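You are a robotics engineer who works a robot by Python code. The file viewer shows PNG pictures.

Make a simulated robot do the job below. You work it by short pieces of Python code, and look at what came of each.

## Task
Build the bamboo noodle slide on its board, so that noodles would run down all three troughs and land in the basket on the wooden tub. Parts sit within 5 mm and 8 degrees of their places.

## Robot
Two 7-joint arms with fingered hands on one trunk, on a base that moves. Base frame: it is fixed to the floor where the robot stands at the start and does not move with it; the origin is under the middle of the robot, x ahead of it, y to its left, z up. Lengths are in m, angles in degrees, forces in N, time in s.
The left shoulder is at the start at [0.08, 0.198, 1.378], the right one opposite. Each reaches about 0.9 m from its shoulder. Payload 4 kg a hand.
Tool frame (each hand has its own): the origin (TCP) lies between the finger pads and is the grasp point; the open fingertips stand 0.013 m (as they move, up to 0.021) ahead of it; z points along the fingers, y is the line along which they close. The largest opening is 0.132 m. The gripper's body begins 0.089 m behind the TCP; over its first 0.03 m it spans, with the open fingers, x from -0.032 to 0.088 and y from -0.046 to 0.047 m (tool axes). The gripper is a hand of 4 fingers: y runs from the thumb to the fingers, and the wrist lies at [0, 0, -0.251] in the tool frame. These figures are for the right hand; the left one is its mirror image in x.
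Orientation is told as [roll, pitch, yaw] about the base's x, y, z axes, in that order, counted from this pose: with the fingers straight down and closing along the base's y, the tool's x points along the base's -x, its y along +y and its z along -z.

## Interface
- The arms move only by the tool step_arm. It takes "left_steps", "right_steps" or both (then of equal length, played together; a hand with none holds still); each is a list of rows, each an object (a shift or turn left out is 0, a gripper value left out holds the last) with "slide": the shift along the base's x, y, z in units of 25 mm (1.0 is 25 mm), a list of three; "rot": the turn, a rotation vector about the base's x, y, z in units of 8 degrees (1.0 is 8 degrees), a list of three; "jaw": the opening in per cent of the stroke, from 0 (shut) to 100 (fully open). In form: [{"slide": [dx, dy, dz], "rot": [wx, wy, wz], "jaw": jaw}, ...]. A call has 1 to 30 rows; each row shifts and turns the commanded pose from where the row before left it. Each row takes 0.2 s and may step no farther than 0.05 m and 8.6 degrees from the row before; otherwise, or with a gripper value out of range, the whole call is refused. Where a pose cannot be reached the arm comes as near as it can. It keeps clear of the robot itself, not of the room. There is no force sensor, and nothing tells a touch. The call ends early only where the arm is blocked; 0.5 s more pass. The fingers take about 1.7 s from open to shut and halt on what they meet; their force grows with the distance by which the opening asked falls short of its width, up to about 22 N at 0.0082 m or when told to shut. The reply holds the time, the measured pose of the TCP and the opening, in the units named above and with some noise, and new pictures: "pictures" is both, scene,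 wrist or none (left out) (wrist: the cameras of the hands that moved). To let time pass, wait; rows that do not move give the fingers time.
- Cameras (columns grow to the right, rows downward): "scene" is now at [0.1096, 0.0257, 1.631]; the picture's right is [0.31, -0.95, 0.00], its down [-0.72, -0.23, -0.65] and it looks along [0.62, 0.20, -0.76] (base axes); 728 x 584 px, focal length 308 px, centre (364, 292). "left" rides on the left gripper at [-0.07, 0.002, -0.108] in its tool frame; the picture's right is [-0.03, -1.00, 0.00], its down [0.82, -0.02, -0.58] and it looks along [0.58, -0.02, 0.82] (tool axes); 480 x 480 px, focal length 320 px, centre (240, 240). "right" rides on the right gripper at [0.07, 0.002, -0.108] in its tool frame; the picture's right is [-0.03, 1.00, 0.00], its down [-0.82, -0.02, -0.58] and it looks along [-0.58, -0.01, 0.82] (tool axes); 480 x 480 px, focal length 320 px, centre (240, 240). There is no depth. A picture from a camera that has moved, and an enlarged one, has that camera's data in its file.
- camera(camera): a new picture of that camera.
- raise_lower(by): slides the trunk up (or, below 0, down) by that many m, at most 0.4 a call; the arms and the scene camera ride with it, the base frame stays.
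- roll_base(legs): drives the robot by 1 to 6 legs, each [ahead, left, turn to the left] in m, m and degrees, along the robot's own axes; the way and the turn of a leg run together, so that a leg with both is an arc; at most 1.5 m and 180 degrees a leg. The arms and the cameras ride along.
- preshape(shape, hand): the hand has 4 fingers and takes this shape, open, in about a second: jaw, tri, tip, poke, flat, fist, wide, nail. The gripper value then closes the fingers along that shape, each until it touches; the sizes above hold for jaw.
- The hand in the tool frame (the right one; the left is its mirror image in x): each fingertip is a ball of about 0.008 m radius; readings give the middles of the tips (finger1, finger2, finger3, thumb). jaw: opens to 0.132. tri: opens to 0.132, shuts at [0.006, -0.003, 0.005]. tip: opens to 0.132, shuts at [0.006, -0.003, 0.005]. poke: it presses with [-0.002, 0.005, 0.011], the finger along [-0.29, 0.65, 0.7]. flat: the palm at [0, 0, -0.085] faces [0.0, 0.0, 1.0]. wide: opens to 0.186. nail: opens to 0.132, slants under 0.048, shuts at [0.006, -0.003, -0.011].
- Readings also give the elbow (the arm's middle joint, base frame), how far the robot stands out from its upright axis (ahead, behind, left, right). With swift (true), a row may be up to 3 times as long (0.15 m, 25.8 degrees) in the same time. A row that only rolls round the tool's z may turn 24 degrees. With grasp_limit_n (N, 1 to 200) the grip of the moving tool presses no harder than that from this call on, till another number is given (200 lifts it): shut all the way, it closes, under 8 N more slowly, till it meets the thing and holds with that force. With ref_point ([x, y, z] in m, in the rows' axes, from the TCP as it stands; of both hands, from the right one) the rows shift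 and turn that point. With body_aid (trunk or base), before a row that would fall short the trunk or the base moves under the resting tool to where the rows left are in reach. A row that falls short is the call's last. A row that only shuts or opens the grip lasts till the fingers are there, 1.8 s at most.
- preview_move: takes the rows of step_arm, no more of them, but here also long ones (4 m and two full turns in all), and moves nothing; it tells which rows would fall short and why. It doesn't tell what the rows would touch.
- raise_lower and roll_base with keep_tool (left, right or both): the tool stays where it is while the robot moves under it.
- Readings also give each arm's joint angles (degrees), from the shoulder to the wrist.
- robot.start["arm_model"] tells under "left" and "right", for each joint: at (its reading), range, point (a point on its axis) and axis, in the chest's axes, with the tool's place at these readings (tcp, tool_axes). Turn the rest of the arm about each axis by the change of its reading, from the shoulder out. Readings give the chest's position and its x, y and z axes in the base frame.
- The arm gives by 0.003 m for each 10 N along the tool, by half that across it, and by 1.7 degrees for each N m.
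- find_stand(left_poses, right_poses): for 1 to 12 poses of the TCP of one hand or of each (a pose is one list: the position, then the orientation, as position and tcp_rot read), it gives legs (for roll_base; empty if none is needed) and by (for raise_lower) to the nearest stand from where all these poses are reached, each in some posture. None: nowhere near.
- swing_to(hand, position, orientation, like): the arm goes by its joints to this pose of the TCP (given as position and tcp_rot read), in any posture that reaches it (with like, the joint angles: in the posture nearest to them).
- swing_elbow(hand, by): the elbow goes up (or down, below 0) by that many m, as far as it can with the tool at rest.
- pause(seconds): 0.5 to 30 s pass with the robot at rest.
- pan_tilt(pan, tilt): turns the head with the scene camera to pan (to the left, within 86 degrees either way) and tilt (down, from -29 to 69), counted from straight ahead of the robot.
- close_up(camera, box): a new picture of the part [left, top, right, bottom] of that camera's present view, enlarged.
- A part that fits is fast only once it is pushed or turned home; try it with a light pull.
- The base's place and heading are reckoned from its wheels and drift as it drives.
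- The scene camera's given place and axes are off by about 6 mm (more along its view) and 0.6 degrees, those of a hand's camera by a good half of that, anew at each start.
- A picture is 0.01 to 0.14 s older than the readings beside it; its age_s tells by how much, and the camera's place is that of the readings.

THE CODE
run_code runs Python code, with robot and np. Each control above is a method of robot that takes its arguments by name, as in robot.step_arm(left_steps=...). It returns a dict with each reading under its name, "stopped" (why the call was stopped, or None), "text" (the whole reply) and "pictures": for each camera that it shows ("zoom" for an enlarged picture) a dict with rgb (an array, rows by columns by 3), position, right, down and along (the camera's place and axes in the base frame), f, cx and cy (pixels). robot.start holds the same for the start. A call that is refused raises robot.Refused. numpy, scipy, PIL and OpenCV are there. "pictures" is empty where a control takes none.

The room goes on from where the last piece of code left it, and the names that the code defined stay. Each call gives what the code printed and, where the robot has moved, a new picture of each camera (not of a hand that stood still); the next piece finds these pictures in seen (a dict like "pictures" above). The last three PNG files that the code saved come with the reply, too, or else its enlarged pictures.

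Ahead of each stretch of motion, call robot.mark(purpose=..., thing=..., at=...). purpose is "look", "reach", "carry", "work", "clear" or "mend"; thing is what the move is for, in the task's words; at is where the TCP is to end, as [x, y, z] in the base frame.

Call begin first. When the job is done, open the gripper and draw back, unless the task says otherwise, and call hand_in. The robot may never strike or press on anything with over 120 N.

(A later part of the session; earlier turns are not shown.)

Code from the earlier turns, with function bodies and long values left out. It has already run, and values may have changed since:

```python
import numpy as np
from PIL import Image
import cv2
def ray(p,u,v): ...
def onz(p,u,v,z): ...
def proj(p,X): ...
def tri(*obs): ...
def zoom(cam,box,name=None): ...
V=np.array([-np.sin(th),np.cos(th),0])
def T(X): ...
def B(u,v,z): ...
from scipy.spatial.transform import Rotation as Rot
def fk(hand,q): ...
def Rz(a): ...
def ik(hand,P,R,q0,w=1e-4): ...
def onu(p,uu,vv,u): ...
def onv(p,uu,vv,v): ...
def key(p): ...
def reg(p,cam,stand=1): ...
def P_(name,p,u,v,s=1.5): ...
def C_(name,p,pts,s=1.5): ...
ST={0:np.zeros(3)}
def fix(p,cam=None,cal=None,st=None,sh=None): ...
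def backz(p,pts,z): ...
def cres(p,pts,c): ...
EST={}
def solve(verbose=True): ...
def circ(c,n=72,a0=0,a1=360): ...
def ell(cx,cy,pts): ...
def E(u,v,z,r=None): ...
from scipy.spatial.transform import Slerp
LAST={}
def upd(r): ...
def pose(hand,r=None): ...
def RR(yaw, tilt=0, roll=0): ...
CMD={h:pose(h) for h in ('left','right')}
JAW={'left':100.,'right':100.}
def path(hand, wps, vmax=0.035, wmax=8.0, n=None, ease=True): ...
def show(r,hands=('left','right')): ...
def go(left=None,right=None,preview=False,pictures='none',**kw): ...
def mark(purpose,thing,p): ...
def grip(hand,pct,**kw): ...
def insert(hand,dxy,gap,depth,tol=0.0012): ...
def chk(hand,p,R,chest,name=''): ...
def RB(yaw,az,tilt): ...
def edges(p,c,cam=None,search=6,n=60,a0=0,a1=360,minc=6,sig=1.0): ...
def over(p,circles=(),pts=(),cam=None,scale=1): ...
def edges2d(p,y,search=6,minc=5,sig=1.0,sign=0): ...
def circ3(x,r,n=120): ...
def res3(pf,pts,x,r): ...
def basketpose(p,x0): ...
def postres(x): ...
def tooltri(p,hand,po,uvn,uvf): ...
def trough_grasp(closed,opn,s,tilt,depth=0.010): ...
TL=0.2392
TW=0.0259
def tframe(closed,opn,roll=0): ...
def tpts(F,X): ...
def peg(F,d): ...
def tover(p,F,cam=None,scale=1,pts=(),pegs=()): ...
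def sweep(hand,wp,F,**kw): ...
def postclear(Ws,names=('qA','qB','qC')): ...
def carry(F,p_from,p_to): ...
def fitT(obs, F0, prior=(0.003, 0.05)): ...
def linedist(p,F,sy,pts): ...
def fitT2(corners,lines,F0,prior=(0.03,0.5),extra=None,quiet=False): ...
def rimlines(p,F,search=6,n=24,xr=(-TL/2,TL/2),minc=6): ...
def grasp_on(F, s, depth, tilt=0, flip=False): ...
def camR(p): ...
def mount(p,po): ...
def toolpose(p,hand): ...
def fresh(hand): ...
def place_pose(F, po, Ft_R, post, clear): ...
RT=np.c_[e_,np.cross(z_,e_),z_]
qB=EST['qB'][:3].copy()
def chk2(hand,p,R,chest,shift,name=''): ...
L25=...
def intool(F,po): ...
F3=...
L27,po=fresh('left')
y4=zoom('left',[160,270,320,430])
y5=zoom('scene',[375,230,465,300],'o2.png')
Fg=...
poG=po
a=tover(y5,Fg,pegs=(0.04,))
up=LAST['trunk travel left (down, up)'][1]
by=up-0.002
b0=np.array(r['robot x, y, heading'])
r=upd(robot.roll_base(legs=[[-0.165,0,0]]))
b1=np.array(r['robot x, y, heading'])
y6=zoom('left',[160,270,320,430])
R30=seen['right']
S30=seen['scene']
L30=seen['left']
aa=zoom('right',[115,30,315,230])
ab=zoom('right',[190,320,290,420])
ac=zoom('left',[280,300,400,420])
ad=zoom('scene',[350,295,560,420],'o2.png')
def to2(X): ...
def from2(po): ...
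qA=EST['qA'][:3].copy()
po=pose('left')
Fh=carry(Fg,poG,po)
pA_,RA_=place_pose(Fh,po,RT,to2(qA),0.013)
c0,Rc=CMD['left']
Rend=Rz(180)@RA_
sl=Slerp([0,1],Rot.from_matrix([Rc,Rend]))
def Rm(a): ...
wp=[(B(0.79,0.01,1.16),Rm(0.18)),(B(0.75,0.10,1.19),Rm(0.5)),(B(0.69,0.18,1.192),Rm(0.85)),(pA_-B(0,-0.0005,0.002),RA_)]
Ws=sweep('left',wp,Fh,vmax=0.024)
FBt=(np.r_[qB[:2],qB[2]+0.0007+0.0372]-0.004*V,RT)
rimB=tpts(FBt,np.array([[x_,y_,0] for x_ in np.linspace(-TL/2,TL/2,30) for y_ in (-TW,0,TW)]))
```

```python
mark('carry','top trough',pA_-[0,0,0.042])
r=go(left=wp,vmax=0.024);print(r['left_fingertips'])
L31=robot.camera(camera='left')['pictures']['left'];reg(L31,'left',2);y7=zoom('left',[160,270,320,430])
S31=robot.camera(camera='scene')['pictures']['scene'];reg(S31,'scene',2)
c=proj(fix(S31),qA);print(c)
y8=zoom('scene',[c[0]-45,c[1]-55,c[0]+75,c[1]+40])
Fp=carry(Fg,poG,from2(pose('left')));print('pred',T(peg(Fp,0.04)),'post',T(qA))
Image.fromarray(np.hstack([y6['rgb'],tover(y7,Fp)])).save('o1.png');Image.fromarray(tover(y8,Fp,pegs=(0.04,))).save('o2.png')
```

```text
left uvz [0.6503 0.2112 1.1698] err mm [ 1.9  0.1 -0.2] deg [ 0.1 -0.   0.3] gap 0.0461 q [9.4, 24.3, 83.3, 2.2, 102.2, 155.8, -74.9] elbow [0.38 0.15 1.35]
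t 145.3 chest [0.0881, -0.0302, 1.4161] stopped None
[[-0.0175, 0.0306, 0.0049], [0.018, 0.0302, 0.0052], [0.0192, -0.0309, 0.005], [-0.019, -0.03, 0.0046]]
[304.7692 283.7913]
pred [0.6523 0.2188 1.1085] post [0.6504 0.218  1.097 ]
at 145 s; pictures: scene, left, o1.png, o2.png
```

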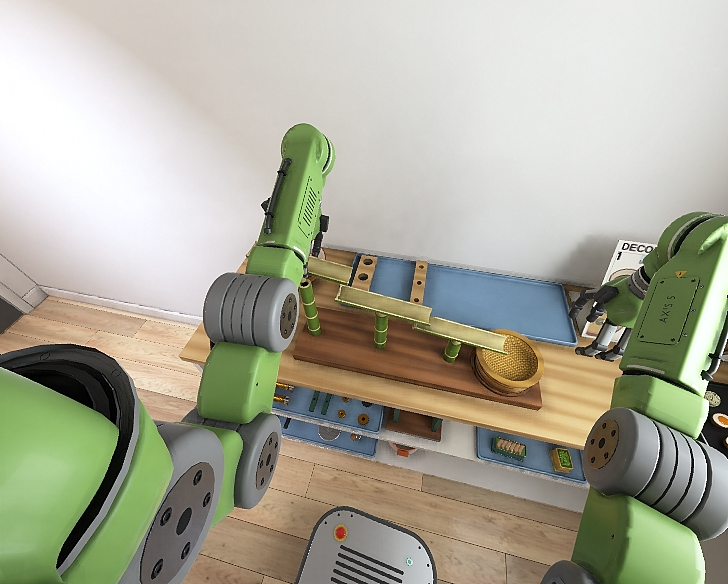

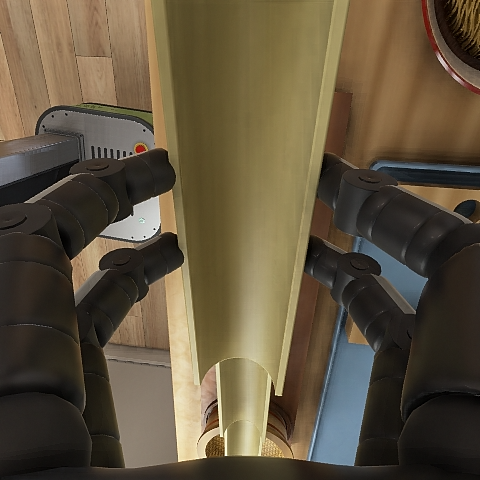

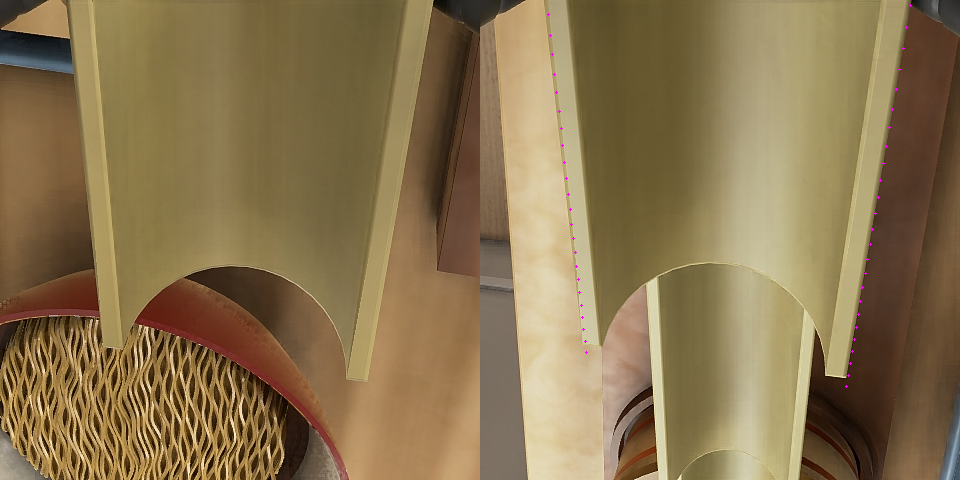

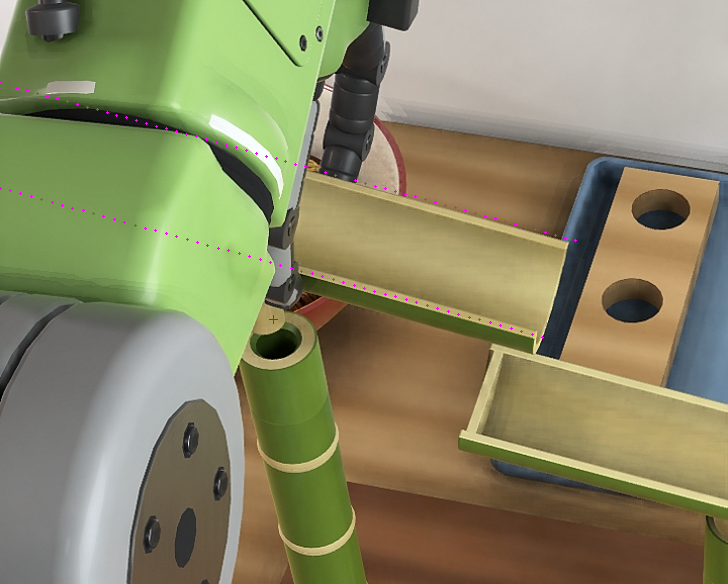

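```python
z9=zoom('scene',[c[0]-18,c[1]-18,c[0]+22,c[1]+14])
Fq=fitT2([(y7,(-1,1),581-480,344,2),(y7,(-1,-1),845-480,378,2),(y8,(-1,-1),567,241,1.5),(y8,(-1,1),536,340,2)],[(L31,1,[(151,0)],0.7),(L31,-1,[(350,0)],0.7),(y8,-1,[(310,171)],2),(y8,1,[(305,273)],2)],Fp,prior=(0.004,0.012))
a=tover(z9,Fq,pegs=(0.04,))
for cc,col in ((EST['qA'],(0,255,255)),(np.r_[peg(Fq,0.0385),0.0078],(255,0,0))):
    for q in proj(fix(z9),circ(cc,40)): cv2.circle(a,(int(q[0]),int(q[1])),1,col,-1)
Image.fromarray(a).save('o1.png');Image.fromarray(z9['rgb']).save('o2.png')
```

```text
collar [0.6519 0.2215 1.1375] tip [0.6519 0.2216 1.109 ] heading 0.4 slope 9.3 peg lean [-0.1  0.3] res [ 0.4 -0.4 -0.9 -0.2  1.2  0.1 -0.7 -1.4  0.2 -0.5  1.2  0.2] sd [0.2 0.4 0.3] [0.3 0.4 0.1]
at 145 s; pictures: o1.png, o2.png
```

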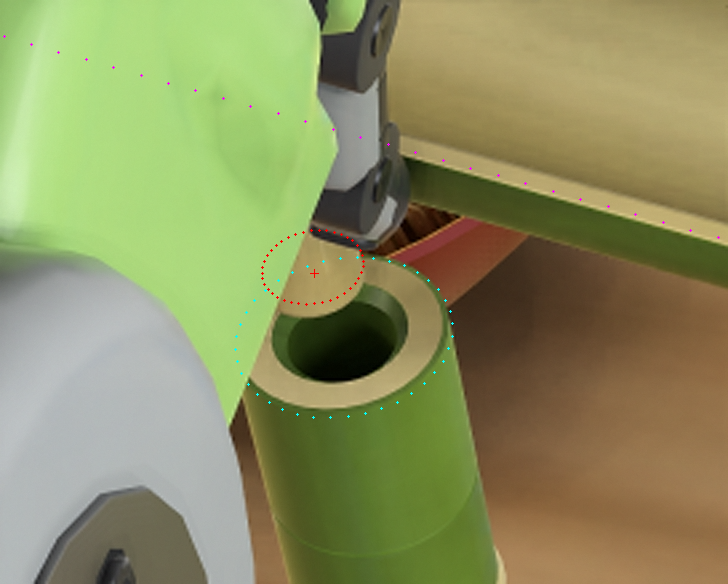

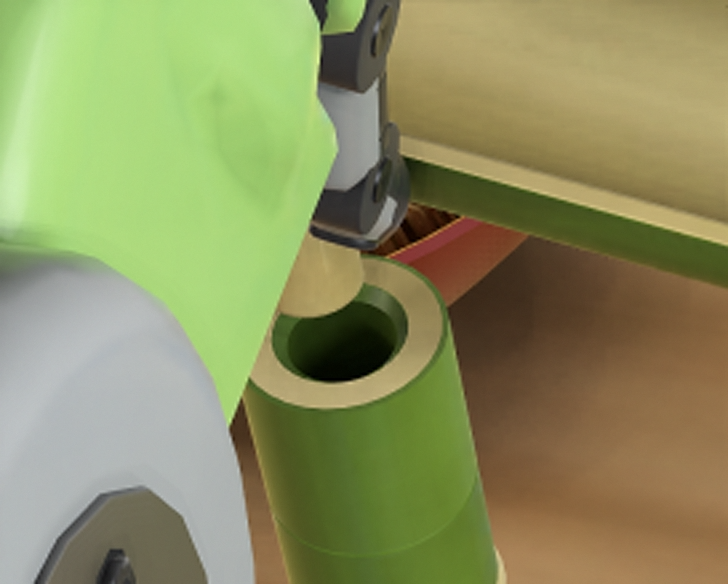

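```python
pf=fix(z9);zt_=qA[2]+0.0007
hole_=onz(pf,340,332,zt_)
for h_ in (0.0115,0.0128,0.014): print(h_,T(onz(pf,313,280,zt_+h_)-hole_))
print('by fit',T(peg(Fq,0.04)-qA))
d=0.5*((onz(pf,313,280,zt_+0.0128)-hole_)+(peg(Fq,0.04)-qA));d[2]=0;print('use',T(d))
pm0=pose('left')[0]
r=go(left=[(CMD['left'][0]-0.8*d+[0,0,-0.009],None)],n=2)
print('moved',T(pose('left')[0]-pm0))
z10=zoom('scene',[c[0]-18,c[1]-18,c[0]+22,c[1]+14],'o2.png')
```

```text
0.0115 [-0.0001  0.0026  0.0115]
0.0128 [-0.0012  0.002   0.0128]
0.014 [-0.0022  0.0014  0.014 ]
by fit [0.0015 0.0036 0.0121]
use [0.0002 0.0028 0.    ]
left uvz [0.651  0.207  1.1599] err mm [ 2.8 -1.9 -1.1] deg [ 0.1 -0.   0.3] gap 0.0461 q [9.0, 23.5, 81.7, 5.3, 100.1, 158.1, -76.8] elbow [0.38 0.14 1.34]
t 146.1 chest [0.0886, -0.0302, 1.4099] stopped None
moved [ 0.0007 -0.0042 -0.0099]
at 146 s; pictures: scene, left, o2.png
```

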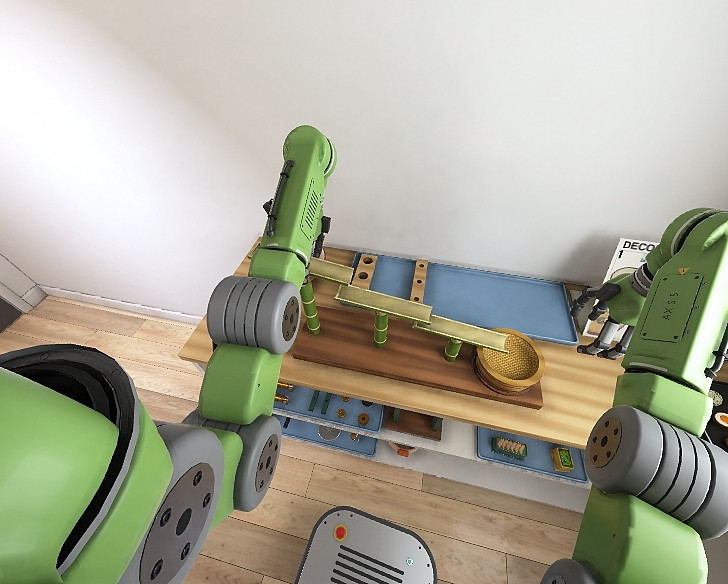

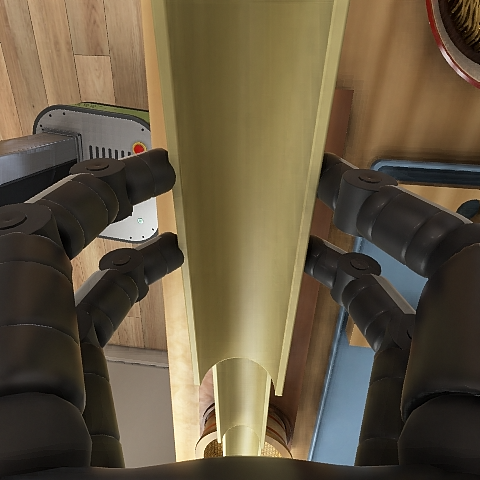

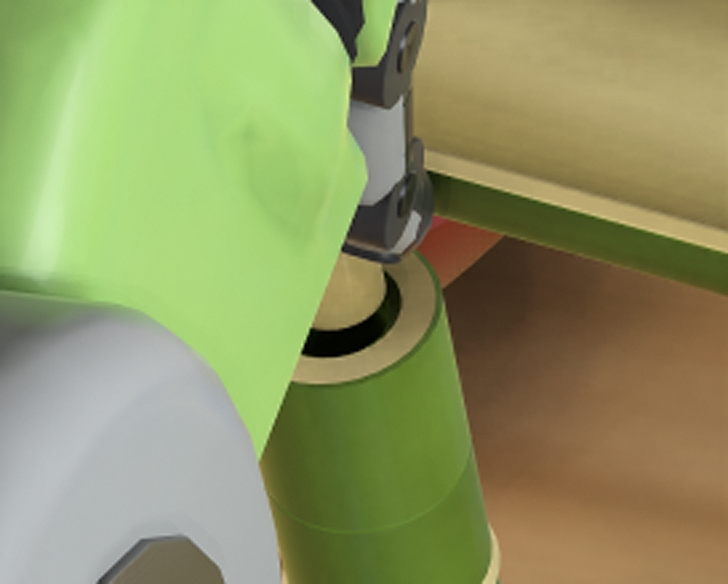

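```python
c0=CMD['left'][0]+B(-0.0005,0.0005,0)
r=go(left=[(c0+[0,0,-0.004],None),(c0+[0,0,-0.032],None)],vmax=0.008);print(r['left_fingertips'])
y9=zoom('left',[160,270,320,430]);Image.fromarray(np.hstack([y7['rgb'],y9['rgb']])).save('o1.png')
z11=zoom('scene',[c[0]-25,c[1]-35,c[0]+75,c[1]+40],'o2.png')
```

```text
left uvz [0.6519 0.2093 1.1306] err mm [ 4.2 -0.   1.6] deg [ 0.3 -0.1  0.1] gap 0.0461 q [9.2, 19.8, 77.7, 12.0, 102.9, 154.9, -73.9] elbow [0.38 0.14 1.31]
t 147.5 chest [0.0883, -0.0303, 1.41] stopped None
[[-0.0175, 0.0306, 0.0049], [0.018, 0.0302, 0.0052], [0.0181, -0.0306, 0.0054], [-0.019, -0.03, 0.0046]]
at 147 s; pictures: scene, left, o1.png, o2.png
```

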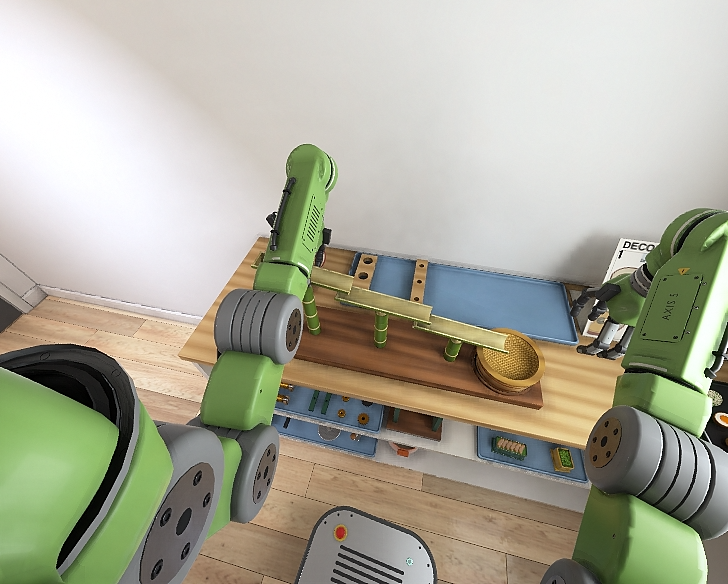

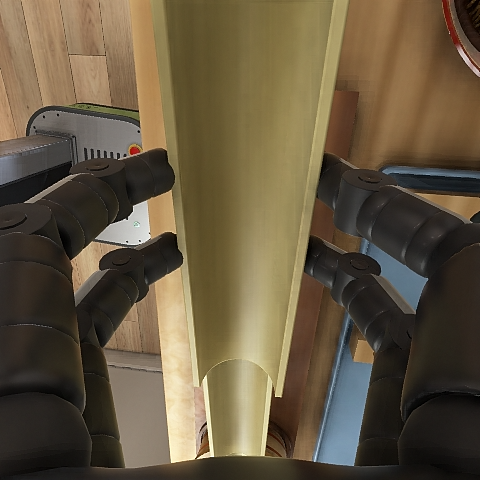

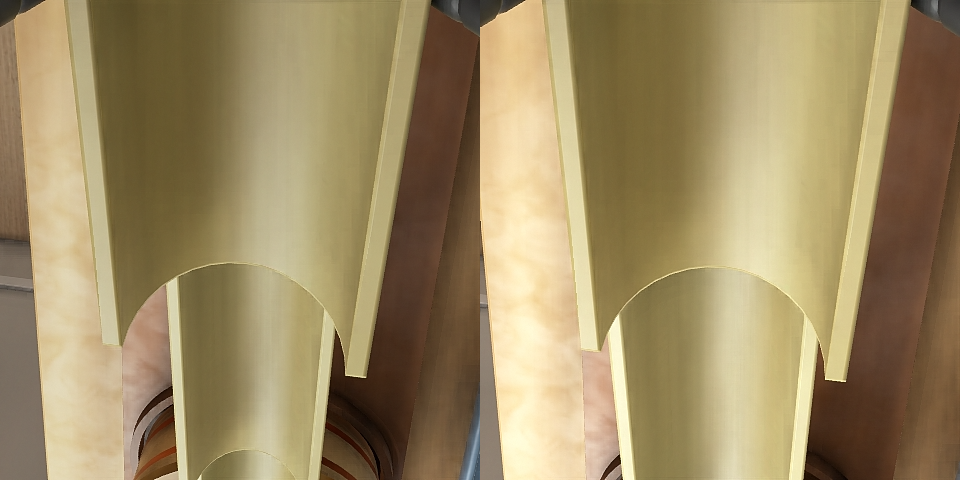

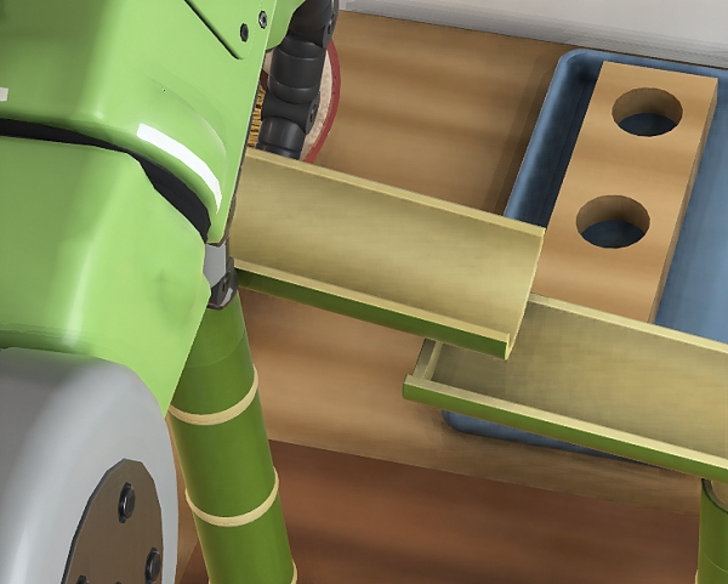

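```python
c0,Rc=CMD['left']
mark('clear','top trough',B(0.50,0.42,1.17))
r=upd(robot.step_arm(left_steps=[{'slide':[0,0,0.06],'jaw':54.},{'jaw':54.},{'jaw':54.}]));JAW['left']=54.;CMD['left']=(c0+[0,0,0.0015],Rc);show(r,['left'])
r=grip('left',54) if r['left_finger_gap']<0.066 else r
c0=CMD['left'][0]
wp=[(c0-0.04*Rc[:,2],None),(B(0.61,0.26,1.195),RR(90,0,11)),(B(0.50,0.42,1.17),RR(90,3,12))]
r_=go(left=wp,preview=True,vmax=0.03)
if 'every row' in r_['text']: r=go(left=wp,vmax=0.03)
```

```text
left uvz [0.6514 0.2094 1.1311] err mm [3.7 0.1 0.6] deg [ 0.3 -0.   0.2] gap 0.0631 q [9.2, 19.8, 77.8, 11.8, 102.9, 155.0, -74.0] elbow [0.38 0.14 1.31]
t 148.5 chest [0.0881, -0.0304, 1.41] stopped None
grip 0.0704 t 148.8 [0.6515 0.2094 1.1311] None
12 rows: left hand would fall short: row 5, 6, 7, 8 (row 5: joint 3, 6 at its end (1 is at the shoulder); short by 0.018 m and 1.0 degrees; another posture of the arm reaches the last pose; with body_aid the robot looks for a place from which the rows are in reach)
left fingertips at the last pose, as now bent (base frame): [[0.256, 0.582, 1.167], [0.27, 0.549, 1.159], [0.349, 0.582, 1.164], [0.336, 0.614, 1.171]]
at 149 s; pictures: scene, left
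```

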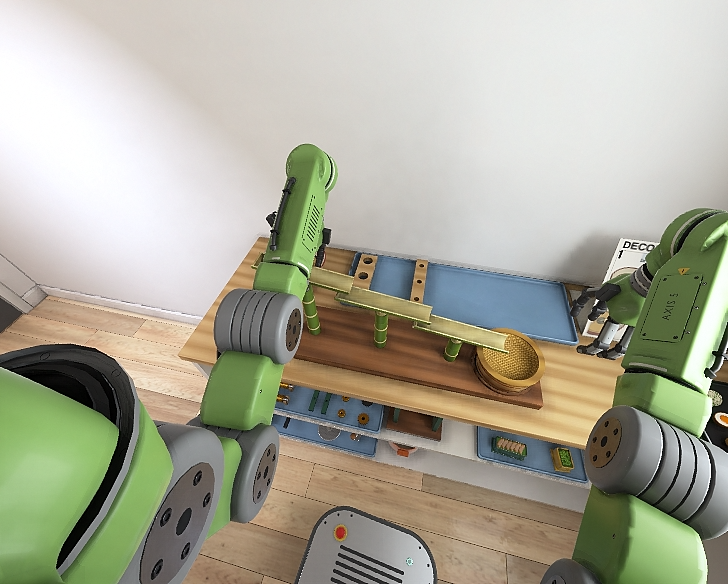

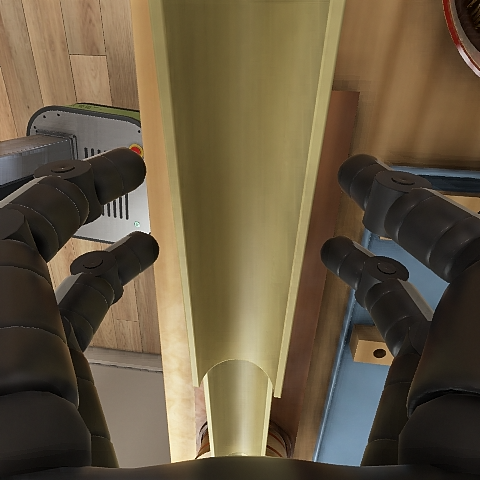

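```python
wp=[(c0-0.04*Rc[:,2],None),(B(0.648,0.28,1.195),RR(90,-2,11)),(B(0.60,0.40,1.195),RR(90,0,11)),(B(0.52,0.49,1.17),RR(90,0,11))]
r_=go(left=wp,preview=True,vmax=0.032)
if 'every row' in r_['text']:
    r=go(left=wp,vmax=0.032)
    fa=zoom('scene',[245,245,400,360],'fa.png');fb=zoom('scene',[325,270,475,385],'fb.png');fc=zoom('scene',[405,300,560,420],'fc.png')
```

```text
13 rows: every row is in reach
left fingertips at the last pose, as now bent (base frame): [[0.248, 0.654, 1.169], [0.261, 0.621, 1.162], [0.341, 0.654, 1.162], [0.327, 0.687, 1.169]]
left uvz [0.5235 0.492  1.1691] err mm [ 3.5  2.  -0.9] deg [-0.2  0.  -0.1] gap 0.0708 q [46.1, 10.6, 88.5, 19.4, 114.4, 143.9, -101.9] elbow [0.3  0.25 1.3 ]
t 152.2 chest [0.0865, -0.0285, 1.4066] stopped None
at 152 s; pictures: scene, left, fa.png, fb.png, fc.png
```

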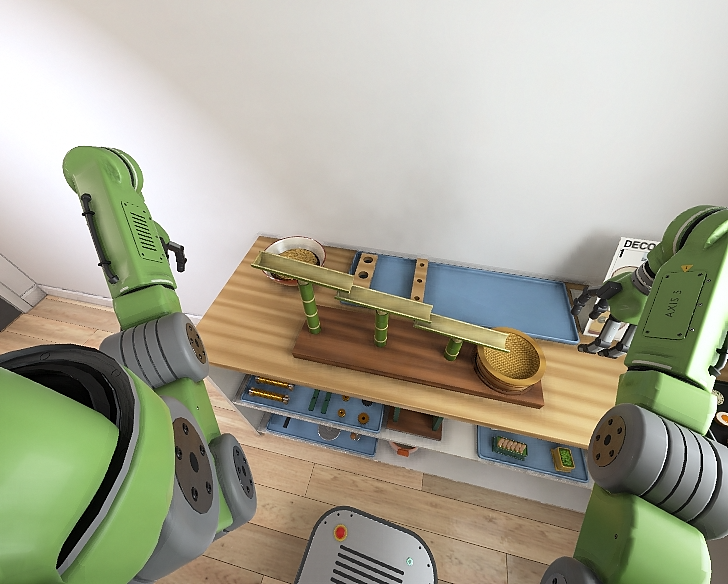

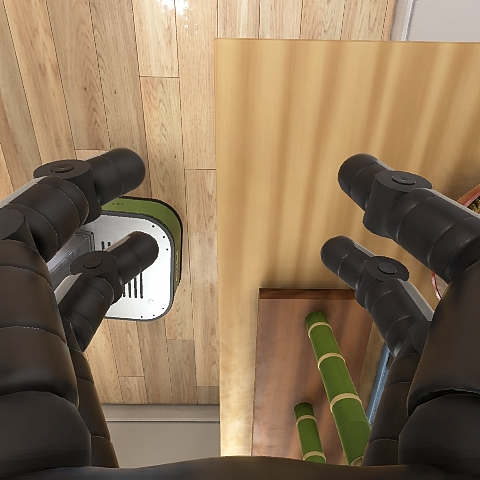

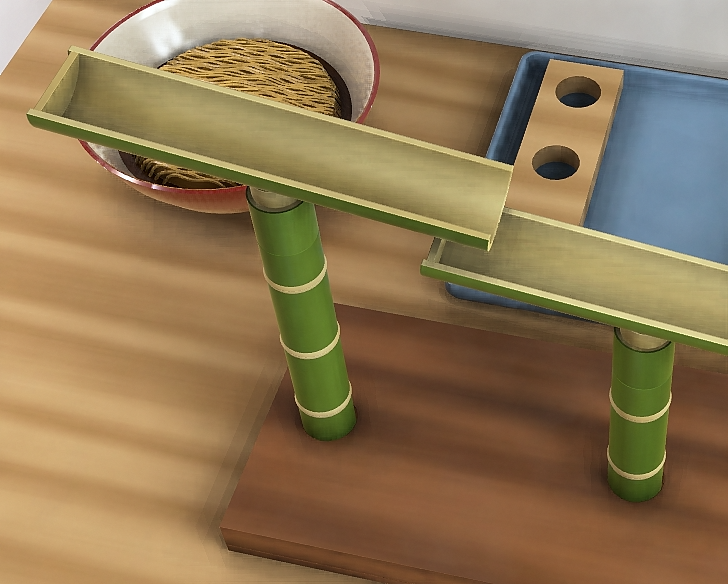

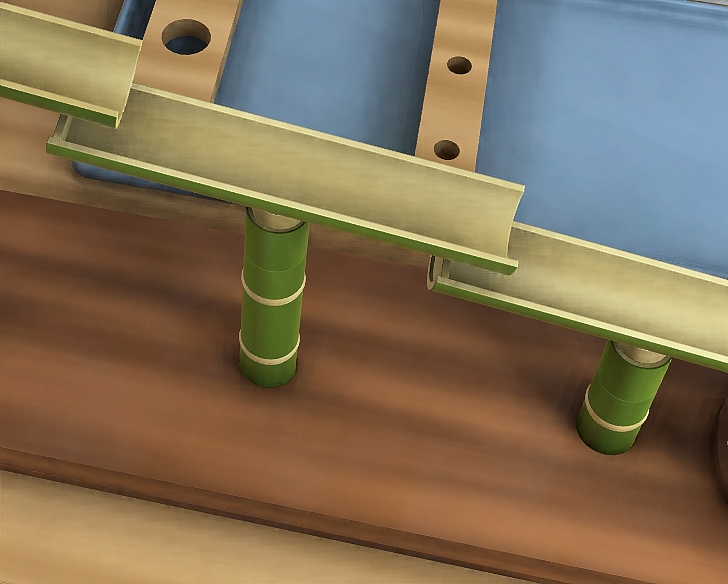

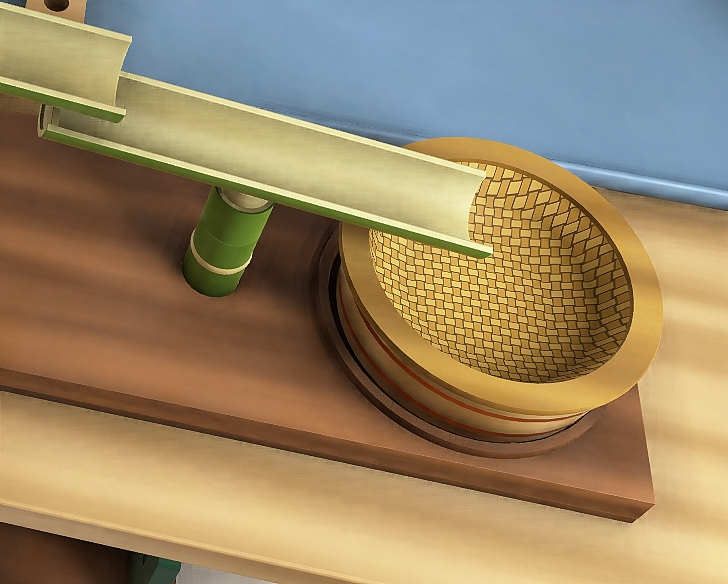

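```python
for p in (fa,): reg(p,'scene',2)
def nominal(q): return (np.r_[q[:2],q[2]+0.0007+0.0372]-0.004*V,RT)
for nm,q,obs in (('top',EST['qA'],[(fa,(1,-1),70,46),(fa,(1,1),27,114),(fa,(-1,-1),513,166),(fa,(-1,1),489,241)]),
                 ('middle',EST['qB'],[(fb,(1,1),47,141),(fb,(-1,-1),525,186),(fb,(-1,1),517,266),(fa,(1,1),420,265)]),
                 ('lowest',EST['qC'],[(fc,(1,1),45,130),(fc,(-1,-1),486,171),(fc,(-1,1),493,251),(fb,(1,1),436,281)])):
    print(nm,'post top',T(q[:3]));F_=fitT(obs,nominal(q),prior=(0.002,0.03))
S=robot.camera(camera='scene')['pictures']['scene'];reg(S,'scene',2);ims=[]
for n in ('qA','qB','qC'):
    c=proj(fix(S),EST[n][:3]);ims.append(zoom('scene',[c[0]-22,c[1]-18,c[0]+22,c[1]+18])['rgb'][:,120:620])
Image.fromarray(np.hstack(ims)).save('o1.png')
print('basket-ring',T(EST['bask2'][:3]-EST['ring'][:3]),'tub-ring',T(EST['tub3'][:3]-EST['ring'][:3]))
Image.fromarray(over(fc,[EST['bask2'],EST['ring']])).save('o2.png')
```

```text
top post top [0.6504 0.218  1.097 ]
peg [0.6507 0.2189 1.0981] heading 0.9 slope 9.2 peg lean [0.1 0.2] rms 0.44
middle post top [0.6519 0.0179 1.0352]
peg [0.6515 0.0182 1.0362] heading 0.8 slope 8.3 peg lean [-0.3 -0.7] rms 0.64
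lowest post top [ 0.654  -0.1838  0.973 ]
peg [ 0.6548 -0.1822  0.9743] heading 0.2 slope 8.2 peg lean [-0.5 -0.8] rms 0.74
basket-ring [ 0.0026 -0.0003  0.051 ] tub-ring [ 0.0003 -0.0013  0.0461]
at 152 s; pictures: o1.png, o2.png
```

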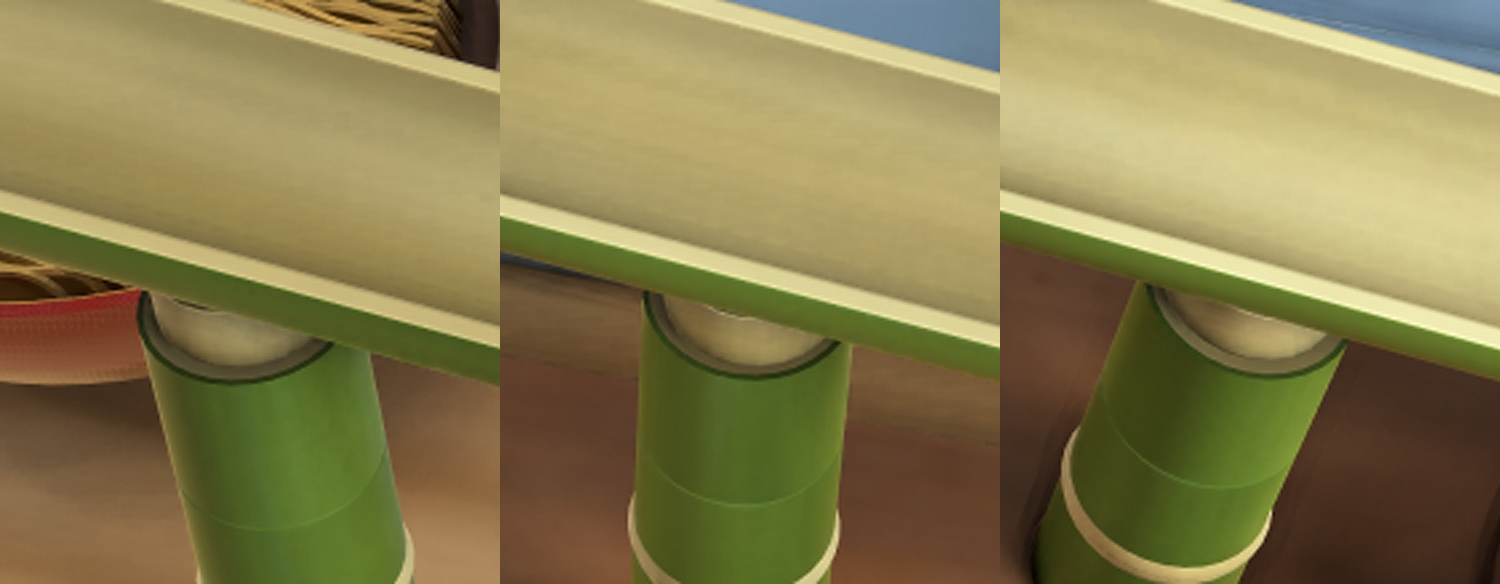

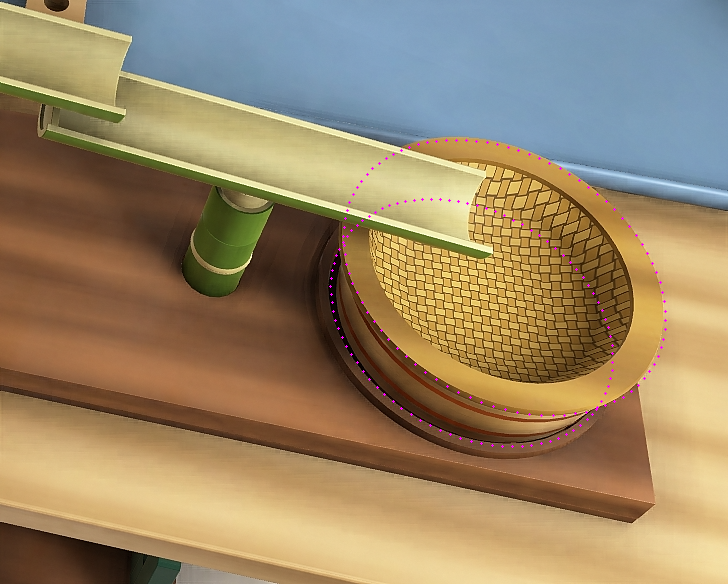

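Request:
hand_in()

```text
Handed in.
```

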